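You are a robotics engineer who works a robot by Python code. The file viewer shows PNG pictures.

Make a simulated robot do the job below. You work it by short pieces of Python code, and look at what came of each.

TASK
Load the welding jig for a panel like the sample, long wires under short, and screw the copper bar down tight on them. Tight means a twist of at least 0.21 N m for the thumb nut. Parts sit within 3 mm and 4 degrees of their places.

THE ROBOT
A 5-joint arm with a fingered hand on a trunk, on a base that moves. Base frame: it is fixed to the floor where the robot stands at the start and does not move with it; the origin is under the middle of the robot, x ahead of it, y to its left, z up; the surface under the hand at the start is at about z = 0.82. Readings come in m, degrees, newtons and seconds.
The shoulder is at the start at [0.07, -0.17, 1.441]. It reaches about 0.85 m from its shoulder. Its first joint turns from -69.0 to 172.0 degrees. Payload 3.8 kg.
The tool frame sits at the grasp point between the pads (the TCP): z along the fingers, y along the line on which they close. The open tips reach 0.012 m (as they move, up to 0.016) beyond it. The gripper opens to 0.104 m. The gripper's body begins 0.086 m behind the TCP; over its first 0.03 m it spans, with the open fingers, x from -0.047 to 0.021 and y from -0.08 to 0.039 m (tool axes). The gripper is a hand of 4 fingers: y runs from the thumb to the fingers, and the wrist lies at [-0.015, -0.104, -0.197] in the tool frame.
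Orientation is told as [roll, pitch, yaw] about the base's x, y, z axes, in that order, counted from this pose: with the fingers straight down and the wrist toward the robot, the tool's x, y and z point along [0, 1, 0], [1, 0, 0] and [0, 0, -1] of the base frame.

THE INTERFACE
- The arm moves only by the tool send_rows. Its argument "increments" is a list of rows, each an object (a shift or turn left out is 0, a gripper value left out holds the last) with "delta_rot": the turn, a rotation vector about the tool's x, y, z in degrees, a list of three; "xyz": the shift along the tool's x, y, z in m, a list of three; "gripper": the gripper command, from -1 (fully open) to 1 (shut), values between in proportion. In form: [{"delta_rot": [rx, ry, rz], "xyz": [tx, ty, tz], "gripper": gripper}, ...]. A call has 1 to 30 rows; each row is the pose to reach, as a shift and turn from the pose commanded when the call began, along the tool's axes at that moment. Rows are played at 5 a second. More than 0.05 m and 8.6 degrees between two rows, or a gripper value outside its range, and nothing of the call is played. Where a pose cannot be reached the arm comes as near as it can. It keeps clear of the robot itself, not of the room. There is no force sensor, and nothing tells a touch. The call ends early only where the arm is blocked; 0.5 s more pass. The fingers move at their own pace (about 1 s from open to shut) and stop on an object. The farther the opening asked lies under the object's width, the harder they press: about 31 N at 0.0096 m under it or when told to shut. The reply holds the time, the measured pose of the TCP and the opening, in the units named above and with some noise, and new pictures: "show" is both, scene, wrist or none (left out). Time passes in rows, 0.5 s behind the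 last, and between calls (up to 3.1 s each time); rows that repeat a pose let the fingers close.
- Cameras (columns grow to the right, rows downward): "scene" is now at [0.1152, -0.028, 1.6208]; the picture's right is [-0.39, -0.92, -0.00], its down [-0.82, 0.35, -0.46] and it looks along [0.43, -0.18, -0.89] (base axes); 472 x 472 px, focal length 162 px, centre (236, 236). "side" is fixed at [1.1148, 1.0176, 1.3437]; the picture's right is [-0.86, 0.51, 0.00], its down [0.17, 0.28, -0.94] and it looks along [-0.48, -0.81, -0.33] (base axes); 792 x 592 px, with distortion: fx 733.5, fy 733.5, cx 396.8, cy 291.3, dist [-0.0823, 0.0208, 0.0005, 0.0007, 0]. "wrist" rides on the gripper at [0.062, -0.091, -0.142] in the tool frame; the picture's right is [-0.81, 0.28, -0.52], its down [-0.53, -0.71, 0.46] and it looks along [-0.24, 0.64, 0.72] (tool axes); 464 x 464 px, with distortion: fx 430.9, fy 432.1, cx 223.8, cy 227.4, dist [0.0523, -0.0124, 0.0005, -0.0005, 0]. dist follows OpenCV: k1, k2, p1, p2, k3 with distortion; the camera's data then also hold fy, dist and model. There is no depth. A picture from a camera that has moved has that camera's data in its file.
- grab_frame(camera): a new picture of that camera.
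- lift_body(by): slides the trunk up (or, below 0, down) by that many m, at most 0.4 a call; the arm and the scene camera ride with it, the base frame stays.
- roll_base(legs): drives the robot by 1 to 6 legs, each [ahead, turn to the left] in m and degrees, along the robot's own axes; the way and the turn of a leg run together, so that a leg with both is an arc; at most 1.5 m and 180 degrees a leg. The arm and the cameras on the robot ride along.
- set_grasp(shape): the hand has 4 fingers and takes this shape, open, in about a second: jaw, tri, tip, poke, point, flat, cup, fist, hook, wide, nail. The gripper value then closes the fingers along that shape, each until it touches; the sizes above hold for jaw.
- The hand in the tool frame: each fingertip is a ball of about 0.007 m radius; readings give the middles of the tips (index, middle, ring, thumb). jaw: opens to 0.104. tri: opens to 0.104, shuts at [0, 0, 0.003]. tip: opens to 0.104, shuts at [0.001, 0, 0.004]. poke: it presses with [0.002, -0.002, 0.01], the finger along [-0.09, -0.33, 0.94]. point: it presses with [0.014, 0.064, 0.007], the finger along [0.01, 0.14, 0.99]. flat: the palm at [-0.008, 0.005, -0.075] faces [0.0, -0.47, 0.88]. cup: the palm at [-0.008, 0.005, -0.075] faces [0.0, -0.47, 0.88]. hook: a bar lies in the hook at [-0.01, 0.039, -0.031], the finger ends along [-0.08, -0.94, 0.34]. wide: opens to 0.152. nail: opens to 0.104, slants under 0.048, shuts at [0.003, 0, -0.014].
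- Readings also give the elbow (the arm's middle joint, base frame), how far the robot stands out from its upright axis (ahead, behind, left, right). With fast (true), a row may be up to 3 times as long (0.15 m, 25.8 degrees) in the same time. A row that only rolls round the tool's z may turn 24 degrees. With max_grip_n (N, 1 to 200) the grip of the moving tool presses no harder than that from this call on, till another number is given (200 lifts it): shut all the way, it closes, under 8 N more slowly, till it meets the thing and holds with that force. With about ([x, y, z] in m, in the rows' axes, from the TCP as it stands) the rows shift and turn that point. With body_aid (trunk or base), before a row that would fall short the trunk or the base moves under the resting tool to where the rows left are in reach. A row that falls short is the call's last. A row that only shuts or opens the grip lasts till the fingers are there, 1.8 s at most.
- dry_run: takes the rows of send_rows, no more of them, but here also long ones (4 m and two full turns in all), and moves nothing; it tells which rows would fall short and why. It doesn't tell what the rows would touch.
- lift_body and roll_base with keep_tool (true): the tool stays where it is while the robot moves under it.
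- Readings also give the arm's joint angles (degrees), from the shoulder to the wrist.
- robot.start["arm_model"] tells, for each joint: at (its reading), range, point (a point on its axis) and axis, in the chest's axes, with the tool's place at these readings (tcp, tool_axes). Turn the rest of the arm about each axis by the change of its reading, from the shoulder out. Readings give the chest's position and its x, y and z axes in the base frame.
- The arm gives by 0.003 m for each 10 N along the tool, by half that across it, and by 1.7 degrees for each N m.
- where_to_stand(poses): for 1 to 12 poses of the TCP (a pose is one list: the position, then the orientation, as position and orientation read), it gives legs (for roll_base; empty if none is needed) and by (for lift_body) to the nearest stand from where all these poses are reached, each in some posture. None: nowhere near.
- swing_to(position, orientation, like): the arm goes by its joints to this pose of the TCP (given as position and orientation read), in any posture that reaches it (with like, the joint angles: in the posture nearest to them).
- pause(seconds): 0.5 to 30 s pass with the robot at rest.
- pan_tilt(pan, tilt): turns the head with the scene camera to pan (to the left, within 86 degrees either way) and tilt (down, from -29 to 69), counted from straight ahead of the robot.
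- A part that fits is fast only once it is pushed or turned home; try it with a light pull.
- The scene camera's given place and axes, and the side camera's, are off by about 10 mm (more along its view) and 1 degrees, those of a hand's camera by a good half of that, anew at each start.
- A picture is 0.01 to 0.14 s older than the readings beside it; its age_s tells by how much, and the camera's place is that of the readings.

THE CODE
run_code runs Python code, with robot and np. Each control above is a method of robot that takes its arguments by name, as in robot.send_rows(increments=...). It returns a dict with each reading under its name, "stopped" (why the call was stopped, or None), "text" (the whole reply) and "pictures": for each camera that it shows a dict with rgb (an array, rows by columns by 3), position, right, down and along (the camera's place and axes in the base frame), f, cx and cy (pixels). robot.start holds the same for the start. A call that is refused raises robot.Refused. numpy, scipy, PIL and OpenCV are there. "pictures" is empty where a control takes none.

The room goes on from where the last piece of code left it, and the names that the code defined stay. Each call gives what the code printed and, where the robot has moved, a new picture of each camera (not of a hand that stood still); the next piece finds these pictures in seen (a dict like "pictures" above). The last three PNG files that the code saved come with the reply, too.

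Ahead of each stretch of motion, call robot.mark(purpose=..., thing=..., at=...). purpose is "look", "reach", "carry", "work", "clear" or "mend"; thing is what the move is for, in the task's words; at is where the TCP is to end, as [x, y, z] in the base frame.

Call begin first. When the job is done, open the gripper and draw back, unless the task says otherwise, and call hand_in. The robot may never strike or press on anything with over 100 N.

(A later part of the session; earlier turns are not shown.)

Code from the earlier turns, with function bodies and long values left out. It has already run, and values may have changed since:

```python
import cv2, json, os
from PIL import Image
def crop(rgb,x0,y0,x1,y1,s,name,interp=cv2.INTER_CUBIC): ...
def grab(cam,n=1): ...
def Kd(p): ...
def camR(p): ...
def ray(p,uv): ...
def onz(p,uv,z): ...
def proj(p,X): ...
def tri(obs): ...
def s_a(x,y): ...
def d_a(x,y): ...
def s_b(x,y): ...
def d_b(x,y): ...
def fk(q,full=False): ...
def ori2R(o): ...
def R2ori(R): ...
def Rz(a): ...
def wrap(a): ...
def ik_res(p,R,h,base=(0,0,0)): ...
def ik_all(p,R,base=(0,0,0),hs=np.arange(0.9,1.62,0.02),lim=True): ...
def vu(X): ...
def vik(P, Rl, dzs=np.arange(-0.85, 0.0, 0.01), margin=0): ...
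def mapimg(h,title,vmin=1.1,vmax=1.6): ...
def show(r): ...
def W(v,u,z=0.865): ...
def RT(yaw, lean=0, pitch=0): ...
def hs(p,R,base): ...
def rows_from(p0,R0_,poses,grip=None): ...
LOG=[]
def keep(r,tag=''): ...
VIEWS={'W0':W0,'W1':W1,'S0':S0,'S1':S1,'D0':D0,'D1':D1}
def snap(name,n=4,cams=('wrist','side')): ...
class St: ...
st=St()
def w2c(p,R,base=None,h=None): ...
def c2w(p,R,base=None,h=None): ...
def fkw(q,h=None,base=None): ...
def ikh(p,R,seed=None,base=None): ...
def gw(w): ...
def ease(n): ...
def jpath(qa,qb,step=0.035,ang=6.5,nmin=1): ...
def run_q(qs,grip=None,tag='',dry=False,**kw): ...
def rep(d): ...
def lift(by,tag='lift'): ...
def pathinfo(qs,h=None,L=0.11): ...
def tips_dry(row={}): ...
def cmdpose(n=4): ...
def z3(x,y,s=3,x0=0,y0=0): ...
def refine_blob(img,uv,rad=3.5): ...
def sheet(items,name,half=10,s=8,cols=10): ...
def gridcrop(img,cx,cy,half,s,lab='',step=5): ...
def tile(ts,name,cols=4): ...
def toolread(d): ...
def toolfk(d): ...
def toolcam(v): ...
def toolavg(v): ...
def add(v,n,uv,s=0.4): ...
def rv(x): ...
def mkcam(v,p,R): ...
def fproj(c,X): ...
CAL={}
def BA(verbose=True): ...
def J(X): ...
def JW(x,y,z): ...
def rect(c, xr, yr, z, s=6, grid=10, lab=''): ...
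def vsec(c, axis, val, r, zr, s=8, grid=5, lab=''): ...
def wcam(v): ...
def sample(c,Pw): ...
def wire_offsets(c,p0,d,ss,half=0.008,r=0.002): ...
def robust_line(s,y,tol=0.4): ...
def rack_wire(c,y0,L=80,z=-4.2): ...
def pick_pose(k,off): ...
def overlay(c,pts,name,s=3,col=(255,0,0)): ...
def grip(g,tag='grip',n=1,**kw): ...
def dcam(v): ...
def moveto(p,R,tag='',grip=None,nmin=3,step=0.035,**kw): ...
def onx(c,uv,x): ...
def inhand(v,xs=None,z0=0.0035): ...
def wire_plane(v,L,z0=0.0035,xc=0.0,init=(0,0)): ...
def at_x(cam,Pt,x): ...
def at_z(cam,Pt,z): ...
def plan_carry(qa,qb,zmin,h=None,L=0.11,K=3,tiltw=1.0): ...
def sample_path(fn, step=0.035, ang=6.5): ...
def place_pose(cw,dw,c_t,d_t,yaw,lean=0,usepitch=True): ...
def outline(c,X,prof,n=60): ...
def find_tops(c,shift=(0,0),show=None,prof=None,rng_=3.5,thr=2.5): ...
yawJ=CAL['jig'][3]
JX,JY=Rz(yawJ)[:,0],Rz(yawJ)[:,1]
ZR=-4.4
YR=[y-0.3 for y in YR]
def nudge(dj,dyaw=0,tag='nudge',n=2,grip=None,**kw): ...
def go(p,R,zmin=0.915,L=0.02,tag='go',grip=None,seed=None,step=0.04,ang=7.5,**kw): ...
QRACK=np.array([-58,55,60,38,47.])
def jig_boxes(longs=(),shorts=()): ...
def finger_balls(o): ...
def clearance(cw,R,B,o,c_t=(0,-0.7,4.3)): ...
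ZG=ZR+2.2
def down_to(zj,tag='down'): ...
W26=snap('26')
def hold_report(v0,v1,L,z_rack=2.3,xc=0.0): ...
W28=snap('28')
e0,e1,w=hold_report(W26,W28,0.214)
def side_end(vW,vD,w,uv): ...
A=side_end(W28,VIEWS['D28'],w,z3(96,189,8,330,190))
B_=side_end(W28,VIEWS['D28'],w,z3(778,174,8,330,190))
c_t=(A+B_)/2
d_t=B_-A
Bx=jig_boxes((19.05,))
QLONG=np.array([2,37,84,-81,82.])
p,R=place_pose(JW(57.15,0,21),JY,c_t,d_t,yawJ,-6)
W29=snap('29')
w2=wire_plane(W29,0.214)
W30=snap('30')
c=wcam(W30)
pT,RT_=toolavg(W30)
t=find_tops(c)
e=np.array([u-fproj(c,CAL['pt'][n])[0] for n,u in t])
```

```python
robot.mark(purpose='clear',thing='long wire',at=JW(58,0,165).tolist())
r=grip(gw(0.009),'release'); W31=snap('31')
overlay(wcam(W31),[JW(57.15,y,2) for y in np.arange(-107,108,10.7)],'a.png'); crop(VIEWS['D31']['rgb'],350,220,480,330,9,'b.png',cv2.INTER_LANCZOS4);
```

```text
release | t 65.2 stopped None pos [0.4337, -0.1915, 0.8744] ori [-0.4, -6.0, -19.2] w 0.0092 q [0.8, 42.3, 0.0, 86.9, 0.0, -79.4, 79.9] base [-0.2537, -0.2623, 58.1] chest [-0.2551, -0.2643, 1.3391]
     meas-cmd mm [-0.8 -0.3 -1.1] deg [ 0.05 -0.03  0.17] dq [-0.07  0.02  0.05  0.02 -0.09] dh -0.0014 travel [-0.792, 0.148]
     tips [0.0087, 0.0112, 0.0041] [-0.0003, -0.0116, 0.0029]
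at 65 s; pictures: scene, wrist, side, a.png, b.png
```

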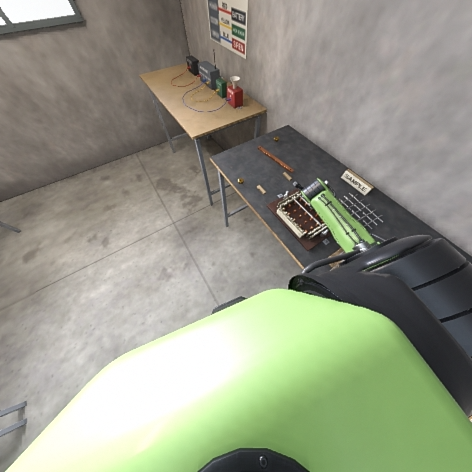

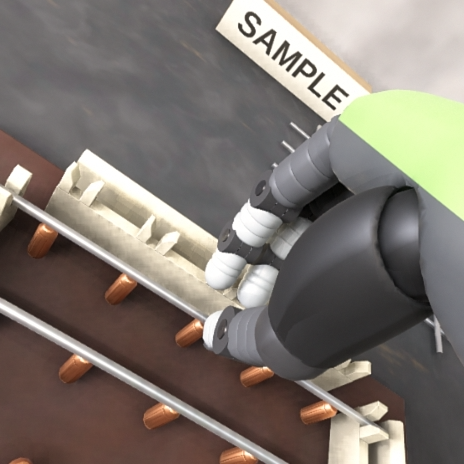

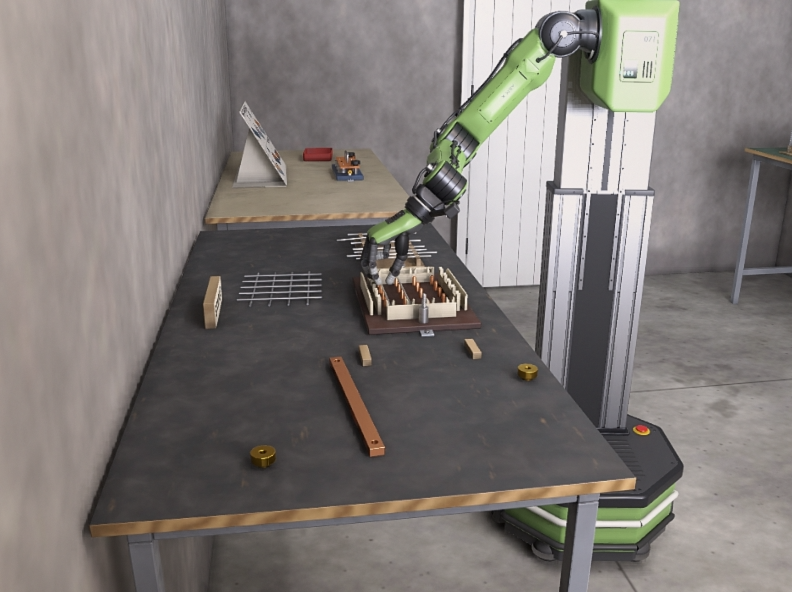

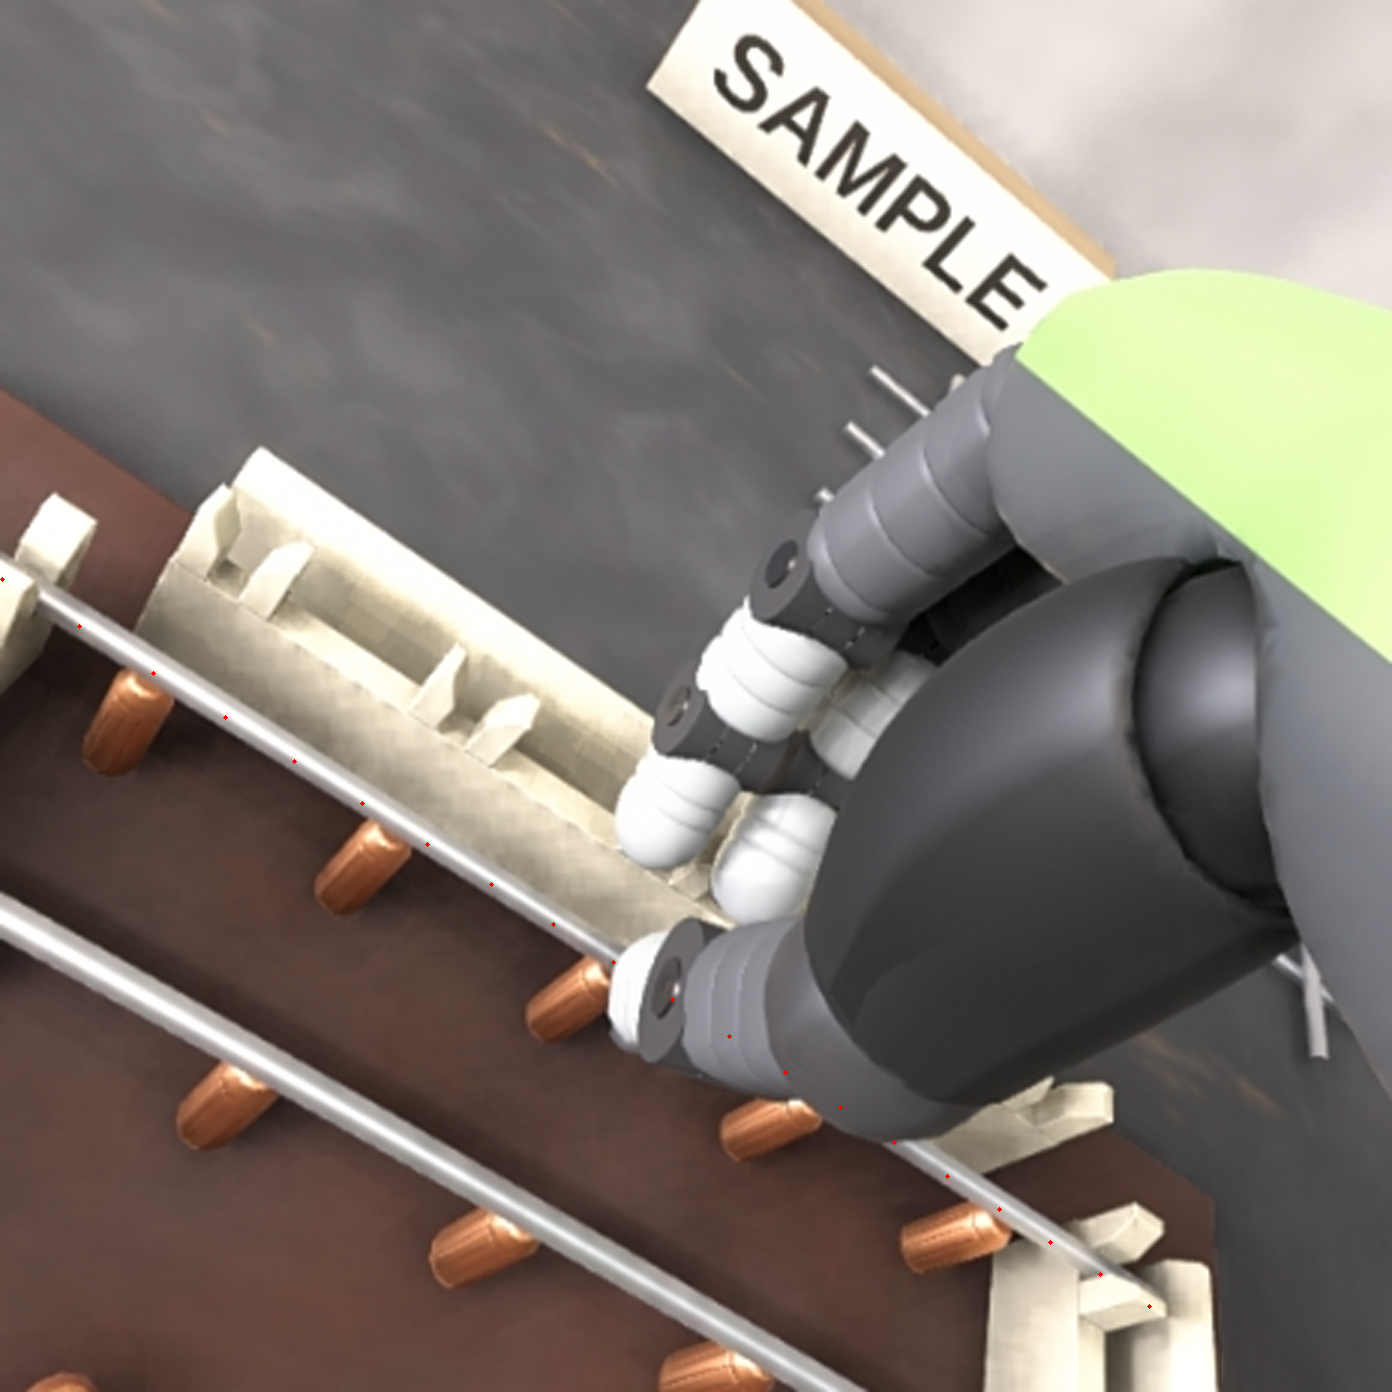

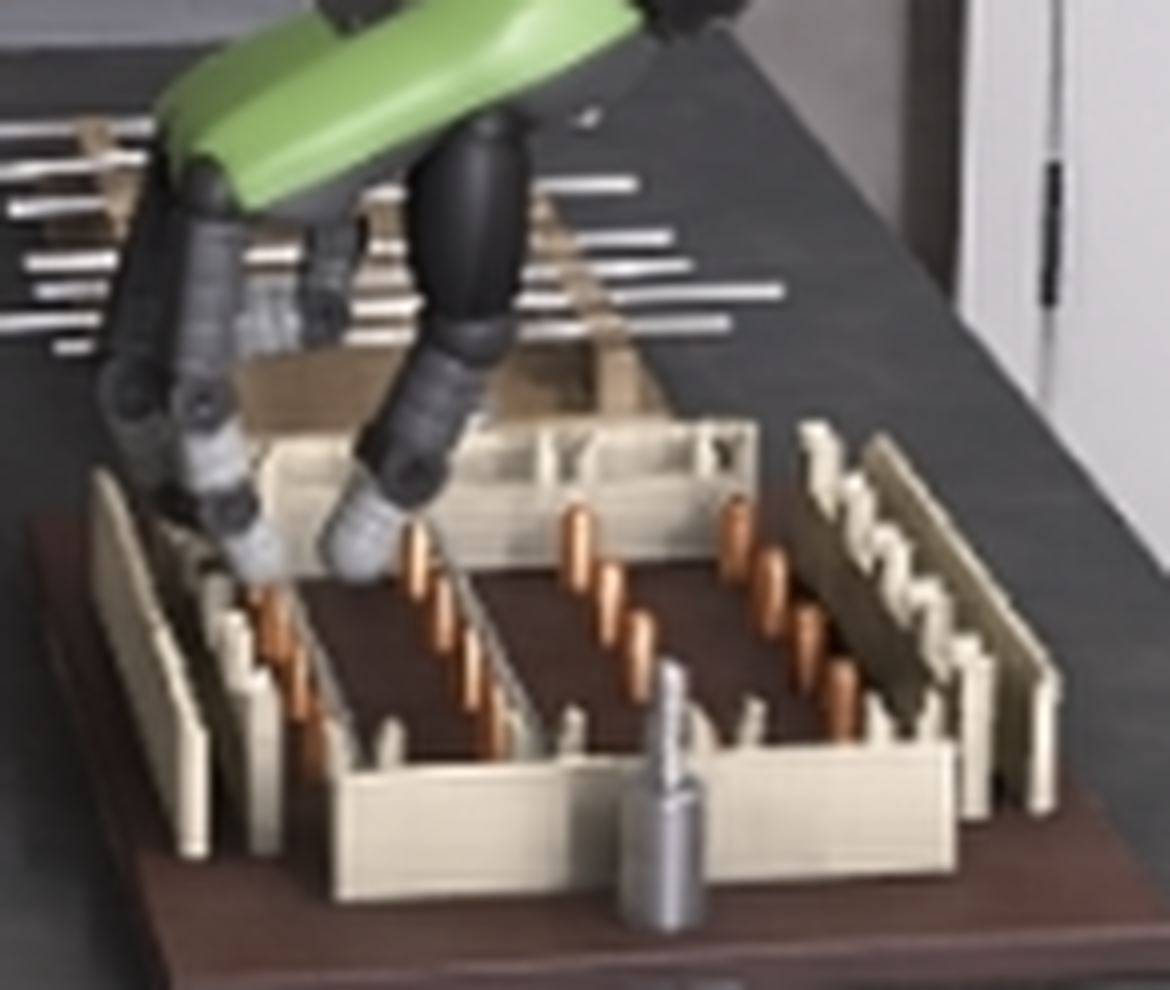

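```python
def rack_line(c,x0,y0,deg,L=90,z=None,half=0.008):
    z=ZR if z is None else z; d=Rz(yawJ+deg)[:,0]; o=[k for k in wire_offsets(c,JW(x0,y0,z),d,np.arange(-L,L+1,4)*1e-3,half=half) if k[2]>2]
    pts=np.array([J(c['position']+(k[4]-c['position'])*(JW(0,0,z)[2]-c['position'][2])/(k[4]-c['position'])[2])[0] for k in o]); co,m=robust_line(pts[:,0],pts[:,1]); return co,m.sum()
c=wcam(W28); co,n=rack_line(c,15,-420,12); print(co,n,np.degrees(np.arctan(co[0])))
print('far end',J(onz(c,z3(1013,1339),JW(0,0,ZR)[2])))
d=dcam(VIEWS['D28']); print(J(onz(d,z3(56,403,8,330,190),JW(0,0,ZR)[2])),J(onz(d,z3(691,342,8,330,190),JW(0,0,ZR)[2])))
r=lift(1.4855-st.h,'up')
ang8=np.degrees(np.arctan(co[0])); xf=J(onz(c,z3(1013,1339),JW(0,0,ZR)[2]))[0,0]; x8=xf-107.3*np.cos(np.radians(ang8)); y8=np.polyval(co,x8); print(x8,y8)
for ln in(0,-3): print(ikh(JW(x8,y8,ZG),RT(yawJ+90+ang8,ln),QRACK))
```

```text
[   0.2121 -427.9018] 42 11.975506737634648
far end [[ 119.4524 -402.5335   -4.4   ]]
[[ 119.8825 -401.4107   -4.4   ]] [[ -90.145  -449.5717   -4.4   ]]
up | t 67.4 stopped None pos [0.4355, -0.1909, 1.0181] ori [-0.6, -6.2, -19.3] w 0.009 q [0.9, 42.4, 0.0, 87.1, 0.0, -79.7, 79.8] base [-0.2537, -0.2623, 58.1] chest [-0.2547, -0.2637, 1.4828]
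     meas-cmd mm [ 1.   0.3 -2.4] deg [-0.2  -0.15  0.05] dq [ 0.03  0.12  0.25 -0.28 -0.19] dh -0.0027 travel [-0.937, 0.003]
14.487674435899777 -424.82879794111636
(array([-63.603 ,  57.8812,  49.0639,  56.5966,  38.7652]), np.float64(1.376797152559057))
(array([-61.7031,  56.7073,  45.4453,  61.5391,  38.0879]), np.float64(1.3718806634936596))
at 67 s; pictures: scene, wrist, side
```

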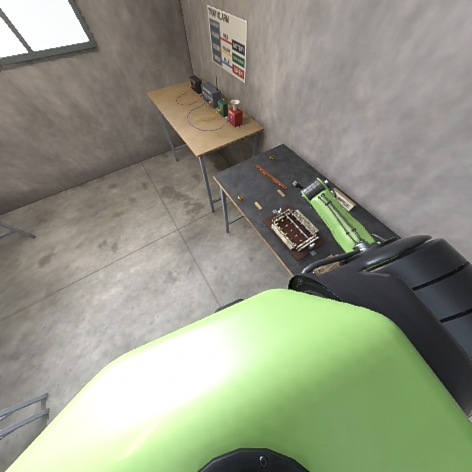

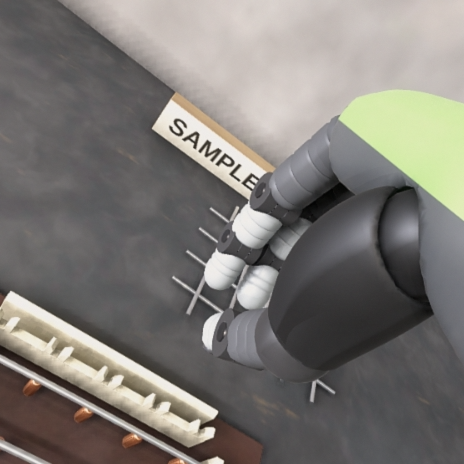

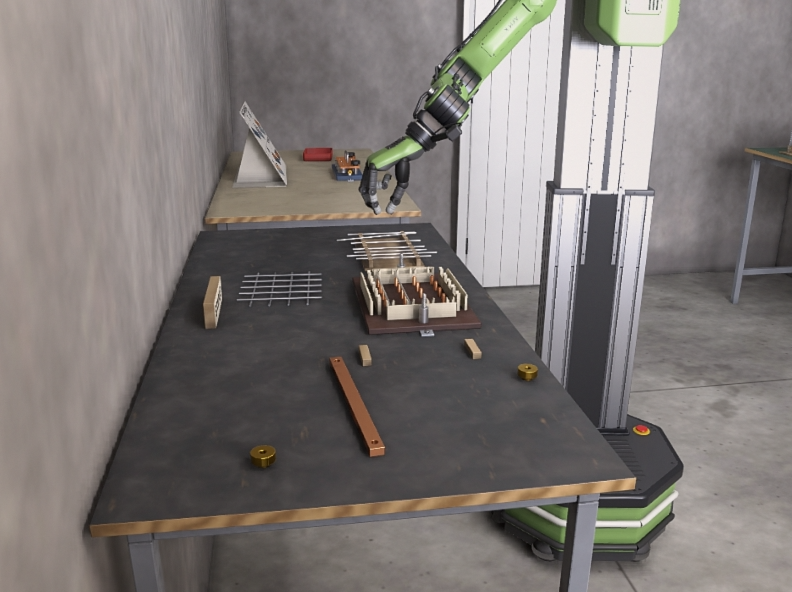

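```python
p=JW(x8,-424.4,ZG); R=RT(yawJ+90+ang8,-2)
robot.mark(purpose='reach',thing='long wire',at=p.tolist())
hb=go(p,R,seed=QRACK,tag='over8',grip=gw(0.014))
W32=snap('32'); c=wcam(W32); pm=J(toolavg(W32)[0])[0]; co,n=rack_line(c,15,-424,12); print(pm,co,n,'wire-tcp',np.polyval(co,pm[0])-pm[1],np.degrees(np.arctan(co[0])),rack_wire(c,YR[8],z=ZR)[0]-YR[8],rack_wire(c,YR[5],z=ZR)[0]-YR[5])
Image.fromarray(rect(c,(-125,145),(-470,-350),-4.4,s=4)).save('a.png')
```

```text
rows 20 min z 0.9149 end [ 0.4344 -0.4389  0.9611] h 1.3738 q [-62.  57.  47.  60.  38.]
over8 | t 72.0 stopped None pos [0.2376, -0.5705, 0.9608] ori [0.2, -2.0, 80.8] w 0.0137 q [-62.5, 57.3, 0.0, 46.4, 0.0, 60.4, 38.4] base [-0.2537, -0.2623, 58.1] chest [-0.2545, -0.2643, 1.4844]
     meas-cmd mm [-0.8 -0.8 -0.3] deg [0.03 0.2  0.3 ] dq [-0.17  0.19 -0.34  0.59  0.08] dh -0.0011 travel [-0.937, 0.003]
[  14.2471 -425.8375  109.5704] [   0.2097 -428.2301] 42 wire-tcp 0.5943257813790979 11.84061951744251 -0.13734096284304087 -0.533256682962076
at 72 s; pictures: scene, wrist, side, a.png
```

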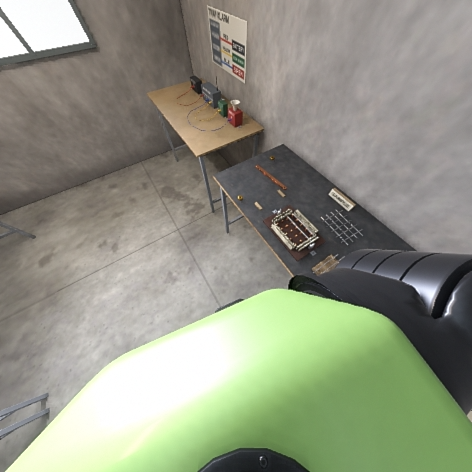

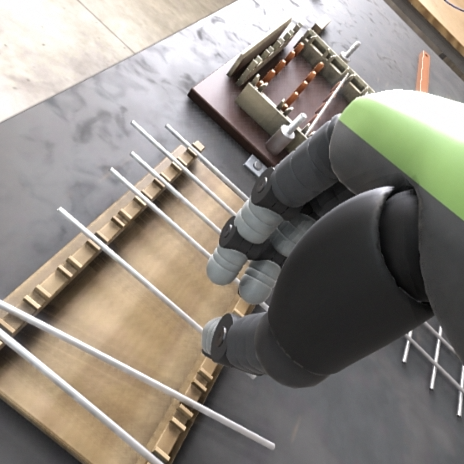

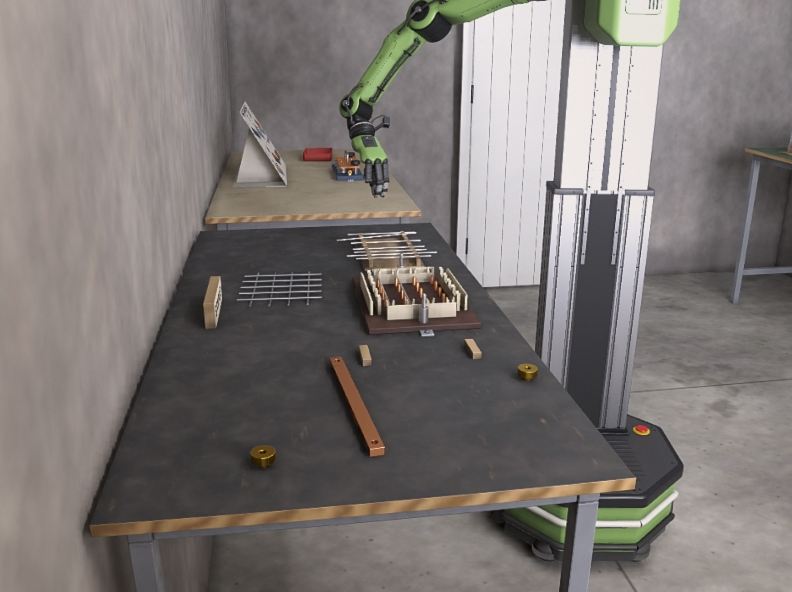

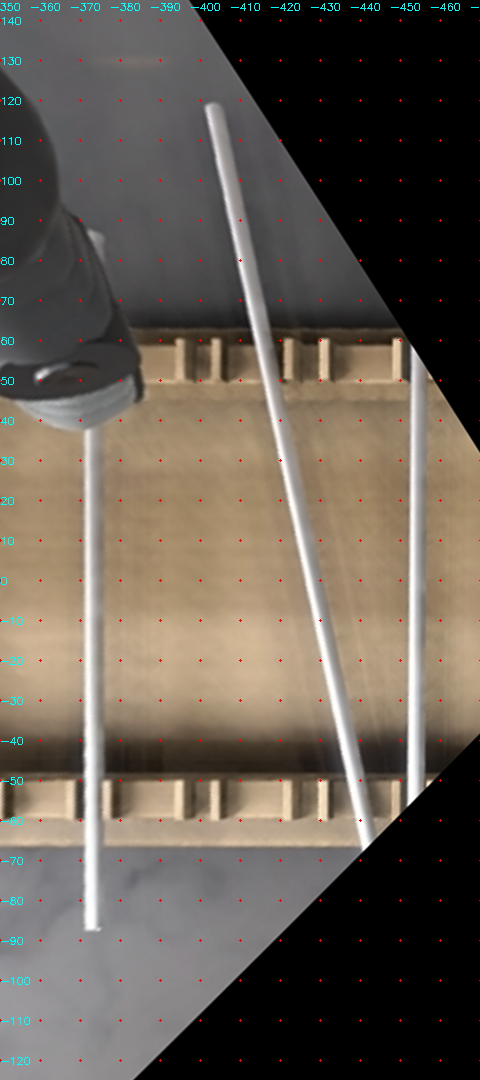

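```python
def pick_here(name,L,hup=1.4855,thing='long wire',at=None):
    r=down_to(ZG,'down'); v0=snap(name+'a'); i0=inhand(v0); print('  before',J(toolavg(v0)[0]),i0)
    assert -2.6<i0['off']<0.6,'wire not where expected'
    r=grip(1,'pinch',max_grip_n=5)
    robot.mark(purpose='carry',thing=thing,at=list(at))
    r=lift(hup-st.h,'lift'); print('  tips',r['fingertips']); v1=snap(name+'b'); print('  held',inhand(v1))
    overlay(mkcam(v1,CAL['mp'],CAL['mR']),[[x*1e-3,0,0.0035] for x in np.linspace(-L*500,L*500,21)],'a.png',s=2)
    return v0,v1
v0,v1=pick_here('33',0.214,at=JW(-57,0,20).tolist())
e0,e1,w=hold_report(v0,v1,0.214)
crop(VIEWS['D33b']['rgb'],320,160,450,240,10,'b.png',cv2.INTER_LANCZOS4);
```

```text
down | t 73.8 stopped None pos [0.2368, -0.5713, 0.8505] ori [0.0, -2.0, 80.5] w 0.0137 q [-62.4, 57.1, 0.0, 46.5, 0.0, 60.0, 38.3] base [-0.2537, -0.2623, 58.1] chest [-0.2549, -0.2635, 1.3733]
     meas-cmd mm [-1.6 -1.6  1.2] deg [ 0.    0.   -0.01] dq [-0.07 -0.01 -0.24  0.19 -0.02] dh -0.0005 travel [-0.825, 0.115]
  before [[  13.8979 -426.0752   -1.791 ]] {'off': np.float64(-0.89), 'deg': np.float64(-0.1), 'n': 25, 'rng': (np.float64(-104.00000000000001), np.float64(77.0)), 'w': np.float64(0.0039000000000000003)}
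pinch | t 75.5 stopped None pos [0.2373, -0.5702, 0.8484] ori [0.0, -2.0, 80.5] w 0.0 q [-62.4, 57.1, 0.0, 46.7, 0.0, 59.7, 38.3] base [-0.2537, -0.2623, 58.1] chest [-0.2547, -0.2637, 1.3733]
     meas-cmd mm [-1.1 -0.5 -0.9] deg [ 0.    0.   -0.01] dq [-0.07 -0.01 -0.04 -0.11 -0.02] dh -0.0005 travel [-0.825, 0.115]
     tips [0.0091, 0.006, 0.0045] [0.0001, -0.0081, 0.0031]
lift | t 77.3 stopped None pos [0.2374, -0.5699, 0.9599] ori [0.1, -2.0, 80.5] w 0.0 q [-62.4, 57.2, 0.0, 46.6, 0.0, 60.0, 38.4] base [-0.2537, -0.2623, 58.1] chest [-0.2554, -0.2645, 1.4841]
     meas-cmd mm [-1.  -0.2 -1.2] deg [ 0.02  0.1  -0.01] dq [-0.07  0.09 -0.14  0.19  0.08] dh -0.0014 travel [-0.937, 0.003]
  tips [[0.0091, 0.006, 0.0045], [-0.0089, 0.0076, 0.0042], [-0.0252, -0.0046, -0.0649], [0.0001, -0.0081, 0.0031]]
  held {'off': np.float64(0.1), 'deg': np.float64(2.25), 'n': 32, 'rng': (np.float64(-104.00000000000001), np.float64(89.0)), 'w': np.float64(0.0035)}
on rack: far end [-107.7298    0.08      2.3   ] grip [0.3247 0.2193 2.3   ] 28
in hand: far end [-107.7298    4.6105    3.1183] line [0.0388 0.0584] 31 [np.float64(-1.67), np.float64(-1.03), np.float64(-0.39), np.float64(0.25)]
at 77 s; pictures: scene, wrist, side, a.png, b.png
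```

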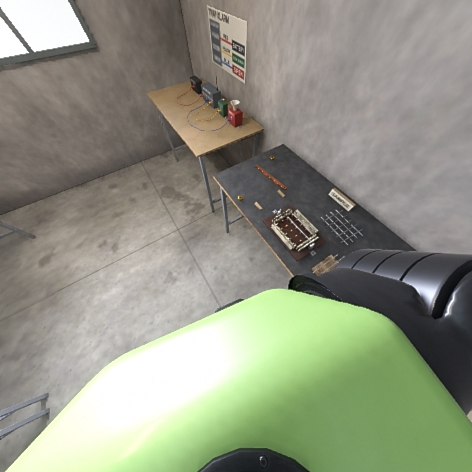

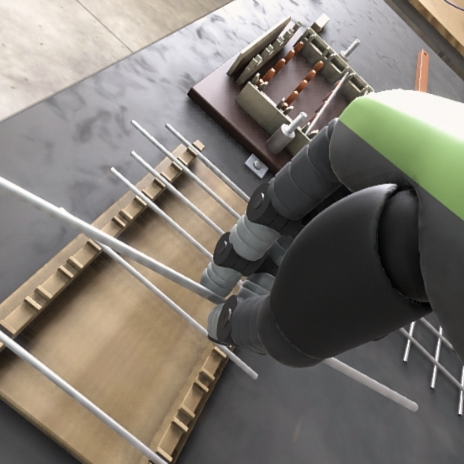

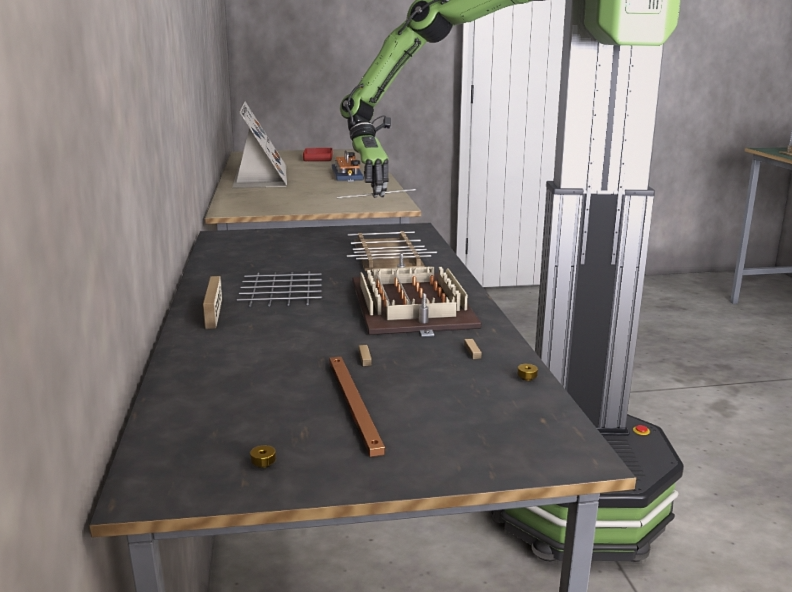

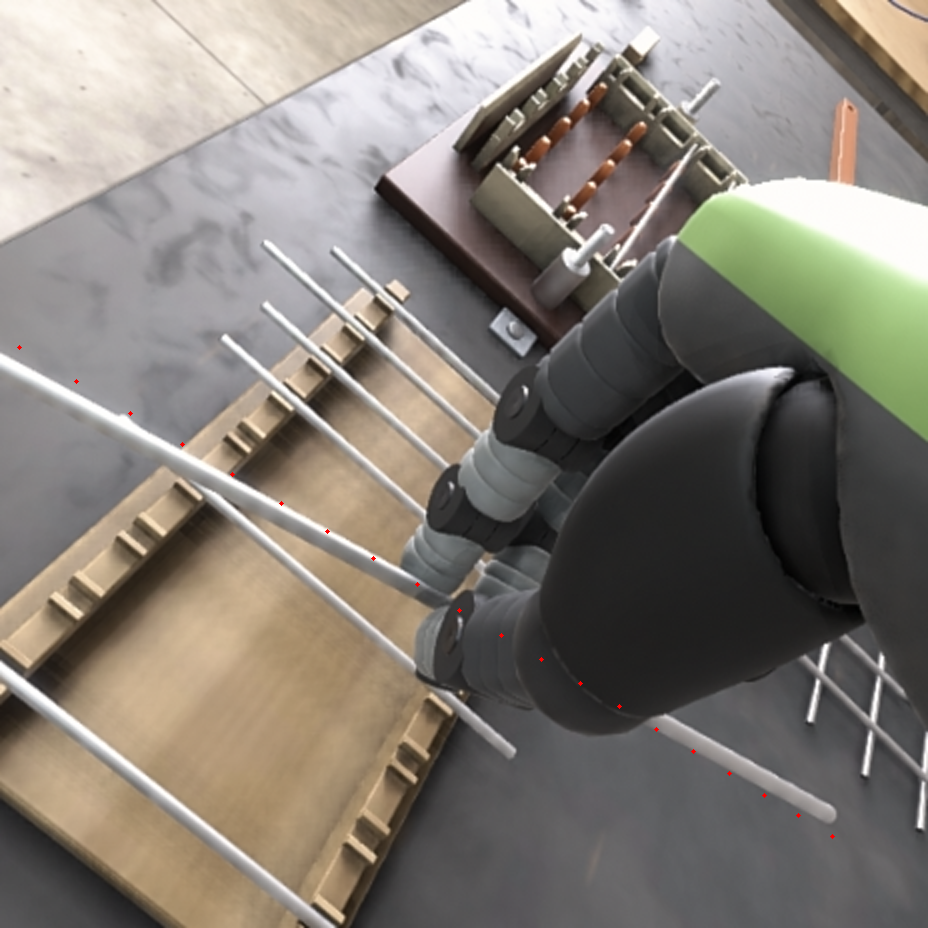

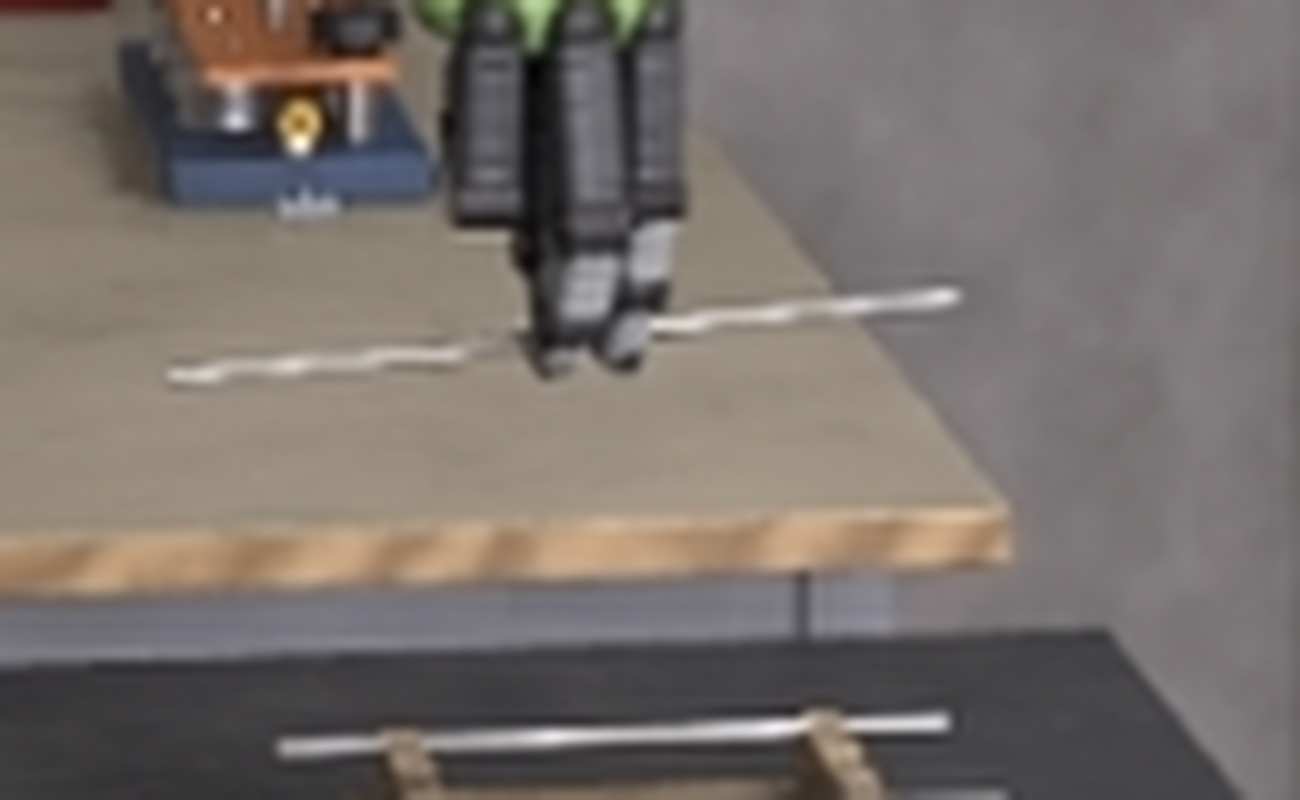

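```python
def est_hold(e0,e1,w,L,zg=2.3):
    g=at_z(w['cam'],w['P'](0),zg*1e-3); d=(g-e1)/np.linalg.norm(g-e1); A=e1+d*0.0013; return A,A+d*L
print('wrist only',[x*1e3 for x in est_hold(e0,e1,w,0.214)])
A=side_end(v1,VIEWS['D33b'],w,z3(168,377,10,320,160)); B_=side_end(v1,VIEWS['D33b'],w,z3(960,295,10,320,160)); print('side',A*1e3,B_*1e3,np.linalg.norm(A-B_))
A2,B2=est_hold(e0,e1,w,0.214); A=(A+A2)/2; B_=(B_+B2)/2
c_t=(A+B_)/2; d_t=B_-A; Bx=jig_boxes((19.05,57.15))
for ln in(0,4,8,11):
    p,R=place_pose(JW(-57.15,0,20),JY,c_t,d_t,yawJ,ln)
    print(ln,[next(z for z in np.arange(2,30,.5) if clearance((-57.15,0,z),R,Bx,o,c_t*1e3)>0.3) for o in(0,2,3.5)],ikh(p,R,QLONG))
```

```text
wrist only [array([-106.4315,    4.5452,    3.1085]), array([107.2921,  -6.2083,   1.4931])]
side [-108.4143    4.9438    3.6057] [105.7441  -7.2467  -0.2965] 0.2145405534449872
0 [np.float64(16.5), np.float64(19.5), np.float64(21.5)] (array([   0.9814,   36.8086,  109.8513, -106.865 ,   83.1686]), np.float64(1.282459476588592))
4 [np.float64(15.0), np.float64(18.5), np.float64(21.0)] (array([ -0.3651,  32.8949,  98.9427, -95.4529,  83.5458]), np.float64(1.3520797948081447))
8 [np.float64(14.0), np.float64(17.5), np.float64(20.5)] (array([  0.9728,  28.9118,  84.8552, -83.1389,  82.5078]), np.float64(1.4231666335875115))
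11 [np.float64(12.5), np.float64(16.5), np.float64(19.5)] (array([  4.1956,  25.961 ,  70.7937, -72.4758,  80.8942]), np.float64(1.4789347807131856))
at 77 s; pictures: none, as the robot has not moved
```

```python
def place_report(name,A,B_,L,target):
    v=snap(name); c=wcam(v); pT,R=toolavg(v); print('  tcp',J(pT),'tracked',J(fkw(st.q)[0]),'ends',J(pT+R@A),J(pT+R@B_)); print('  ',inhand(v))
    t=find_tops(c); 
    if t: print('   electrode offsets px',np.round([u-fproj(c,CAL['pt'][n])[0] for n,u in t],1).tolist())
    overlay(c,target,'a.png',s=2.5); crop(VIEWS['D'+name]['rgb'],350,220,480,330,9,'b.png',cv2.INTER_LANCZOS4); return v
p,R=place_pose(JW(-57.15,0,19),JY,c_t,d_t,yawJ,6); print(J(p),R2ori(R))
hb=go(p,R,zmin=0.922,L=0.11,seed=QLONG,tag='carry8',step=0.035,ang=6.5)
v=snap('34'); i1=inhand(v); print(i1); pT,RT_=toolavg(v); print('ends',J(pT+RT_@A),J(pT+RT_@B_))
assert abs(i1['off']-0.1)<1.5 and abs(i1['deg']-2.25)<1.0
r=lift(hb-st.h,'down'); v=place_report('35',A,B_,0.214,[JW(-57.15,y,19) for y in np.linspace(-107,107,21)])
```

```text
[[-55.9345   0.4241  20.8551]] [ -1.0601   5.9716 -24.5522]
rows 27 min z 0.9219 end [ 0.3601 -0.0148  0.9717] h 1.3862 q [ -0.  31.  92. -89.  83.]
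carry8 | t 83.2 stopped None pos [0.3273, -0.1485, 0.971] ori [-1.1, 5.9, -24.2] w 0.0 q [-0.1, 31.0, 0.0, 92.5, 0.0, -89.5, 83.0] base [-0.2537, -0.2623, 58.1] chest [-0.2548, -0.2651, 1.4829]
     meas-cmd mm [-1.   0.1 -0.7] deg [-0.07 -0.05  0.36] dq [-0.05  0.09  0.09 -0.02 -0.19] dh -0.0026 travel [-0.937, 0.003]
{'off': np.float64(0.7), 'deg': np.float64(2.83), 'n': 33, 'rng': (np.float64(-104.00000000000001), np.float64(89.0)), 'w': np.float64(0.0041)}
ends [[ -57.0672 -107.625   117.0764]] [[-58.0111 106.6388 116.7817]]
down | t 84.9 stopped None pos [0.3271, -0.1486, 0.8716] ori [-0.9, 5.8, -24.3] w 0.0 q [-0.2, 31.1, 0.0, 92.6, 0.0, -89.4, 83.1] base [-0.2537, -0.2623, 58.1] chest [-0.2548, -0.2638, 1.3854]
     meas-cmd mm [-1.2 -0.  -0.8] deg [ 0.07 -0.22  0.24] dq [-0.15  0.19  0.19  0.08 -0.09] dh -0.0008 travel [-0.837, 0.103]
  tcp [[-55.9752   0.1736  20.4949]] tracked [[-55.9345   0.4241  20.8551]] ends [[ -56.7525 -107.386    18.5479]] [[-57.6142 106.8783  18.7236]]
   {'off': np.float64(1.07), 'deg': np.float64(2.43), 'n': 28, 'rng': (np.float64(-95.0), np.float64(89.0)), 'w': np.float64(0.0041)}
   electrode offsets px [[0.5, -1.1], [1.2, -1.1], [1.5, -1.3], [0.9, -0.8], [1.1, -0.9], [-3.1, 2.2], [-2.3, 2.9], [1.9, -2.4], [-2.1, 1.9], [-1.9, 2.5], [-1.2, 3.3]]
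at 85 s; pictures: scene, wrist, side, a.png, b.png
```

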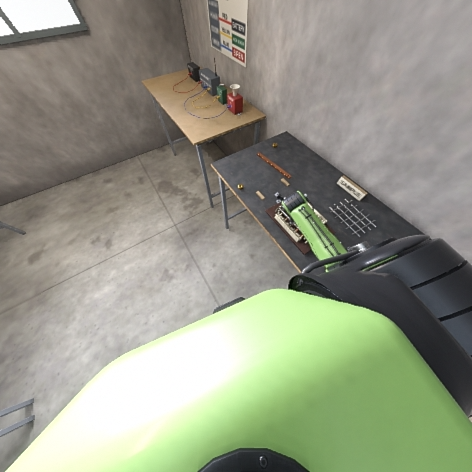

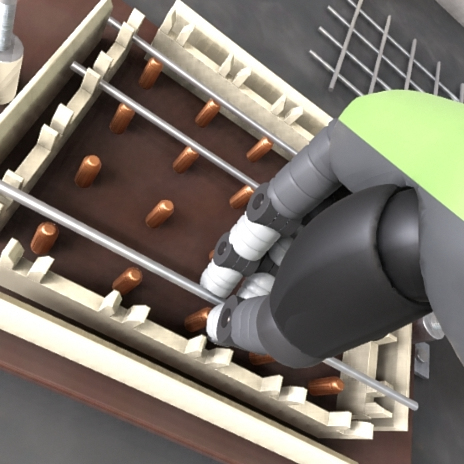

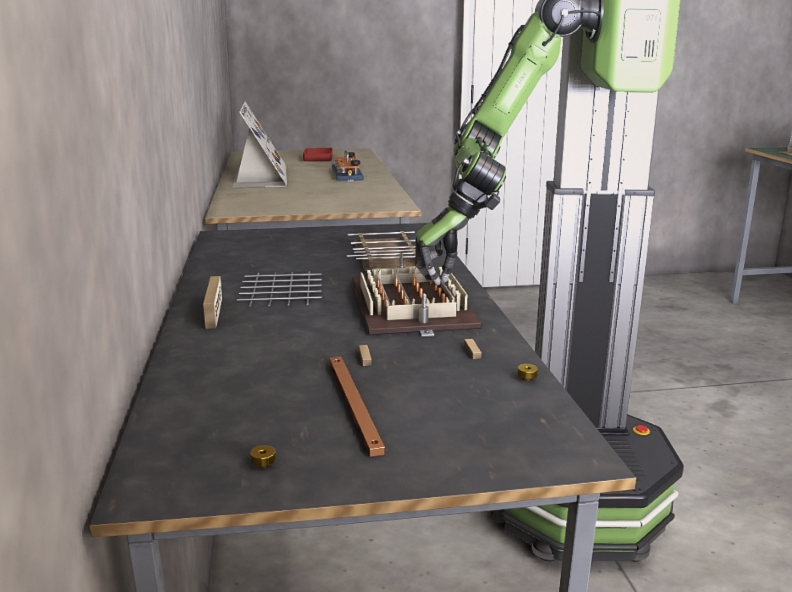

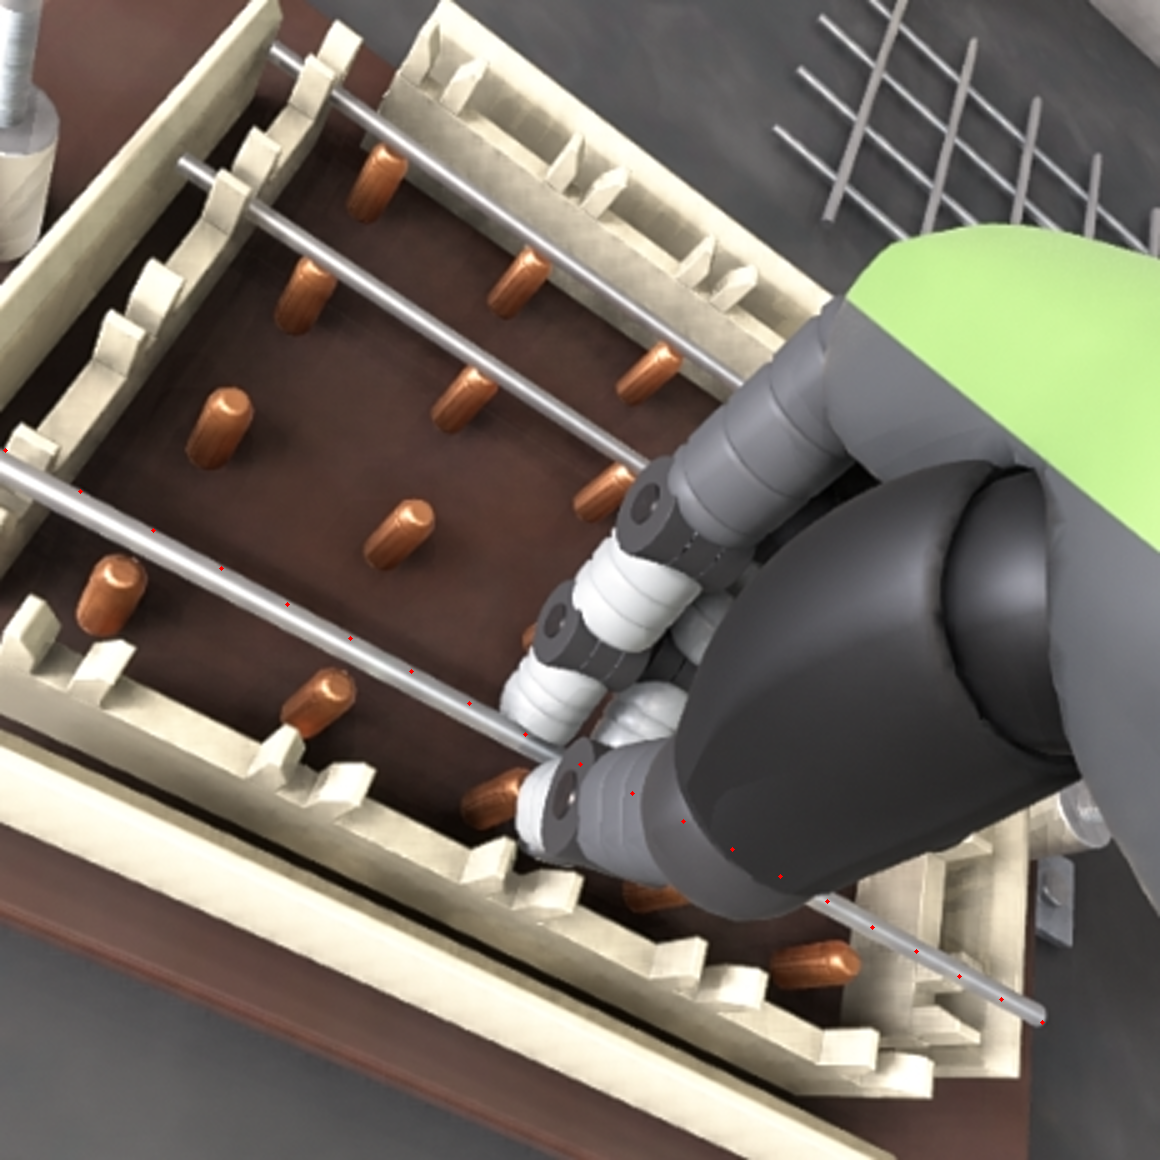

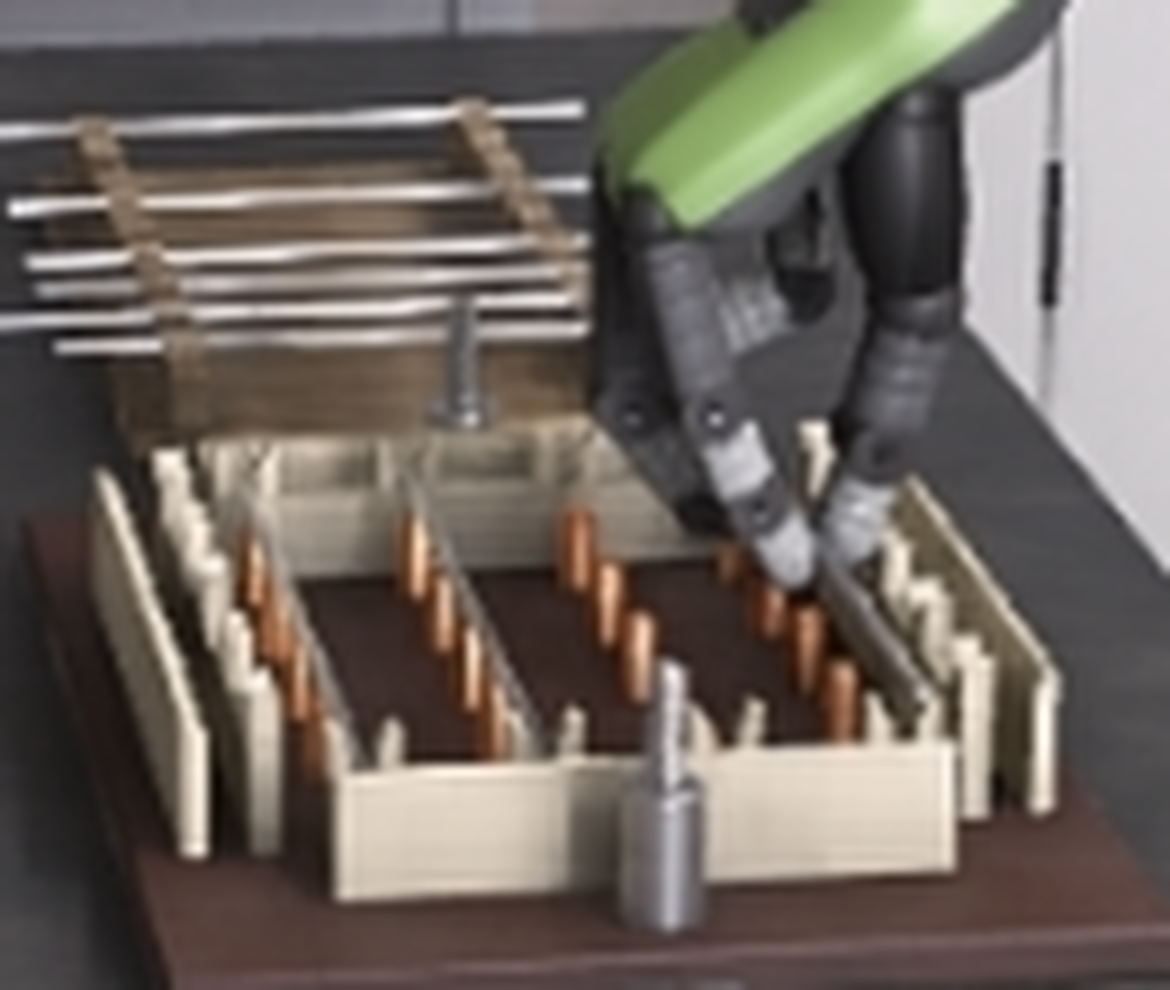

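```python
def side_at_y(vD,uv,y):
    d=dcam(vD); v=ray(d,uv)[0]@Rz(yawJ); o=J(d['position'])[0]; return o+v*(y-o[1])/v[1]
ne=side_at_y(VIEWS['D35'],z3(917,697,9,350,220),107); print(ne)
assert abs(ne[0]+57.15)<3
robot.mark(purpose='clear',thing='long wire',at=JW(-56,0,120).tolist())
r=grip(gw(0.009),'release'); W36=snap('36')
overlay(wcam(W36),[JW(-57.15,y,2) for y in np.arange(-107,108,10.7)],'a.png',s=2.5); crop(VIEWS['D36']['rgb'],350,220,480,330,9,'b.png',cv2.INTER_LANCZOS4);
```

```text
[-57.416  107.      16.5219]
release | t 86.2 stopped None pos [0.3273, -0.1487, 0.8713] ori [-0.9, 5.9, -24.3] w 0.0087 q [-0.2, 31.1, 0.0, 92.6, 0.0, -89.4, 83.1] base [-0.2537, -0.2623, 58.1] chest [-0.2534, -0.2635, 1.3848]
     meas-cmd mm [-1.  -0.1 -1.1] deg [ 0.12 -0.13  0.24] dq [-0.15  0.19  0.19  0.08 -0.09] dh -0.0014 travel [-0.837, 0.103]
     tips [0.0086, 0.0104, 0.0045] [0.0, -0.0107, 0.002]
at 86 s; pictures: scene, wrist, side, a.png, b.png
```

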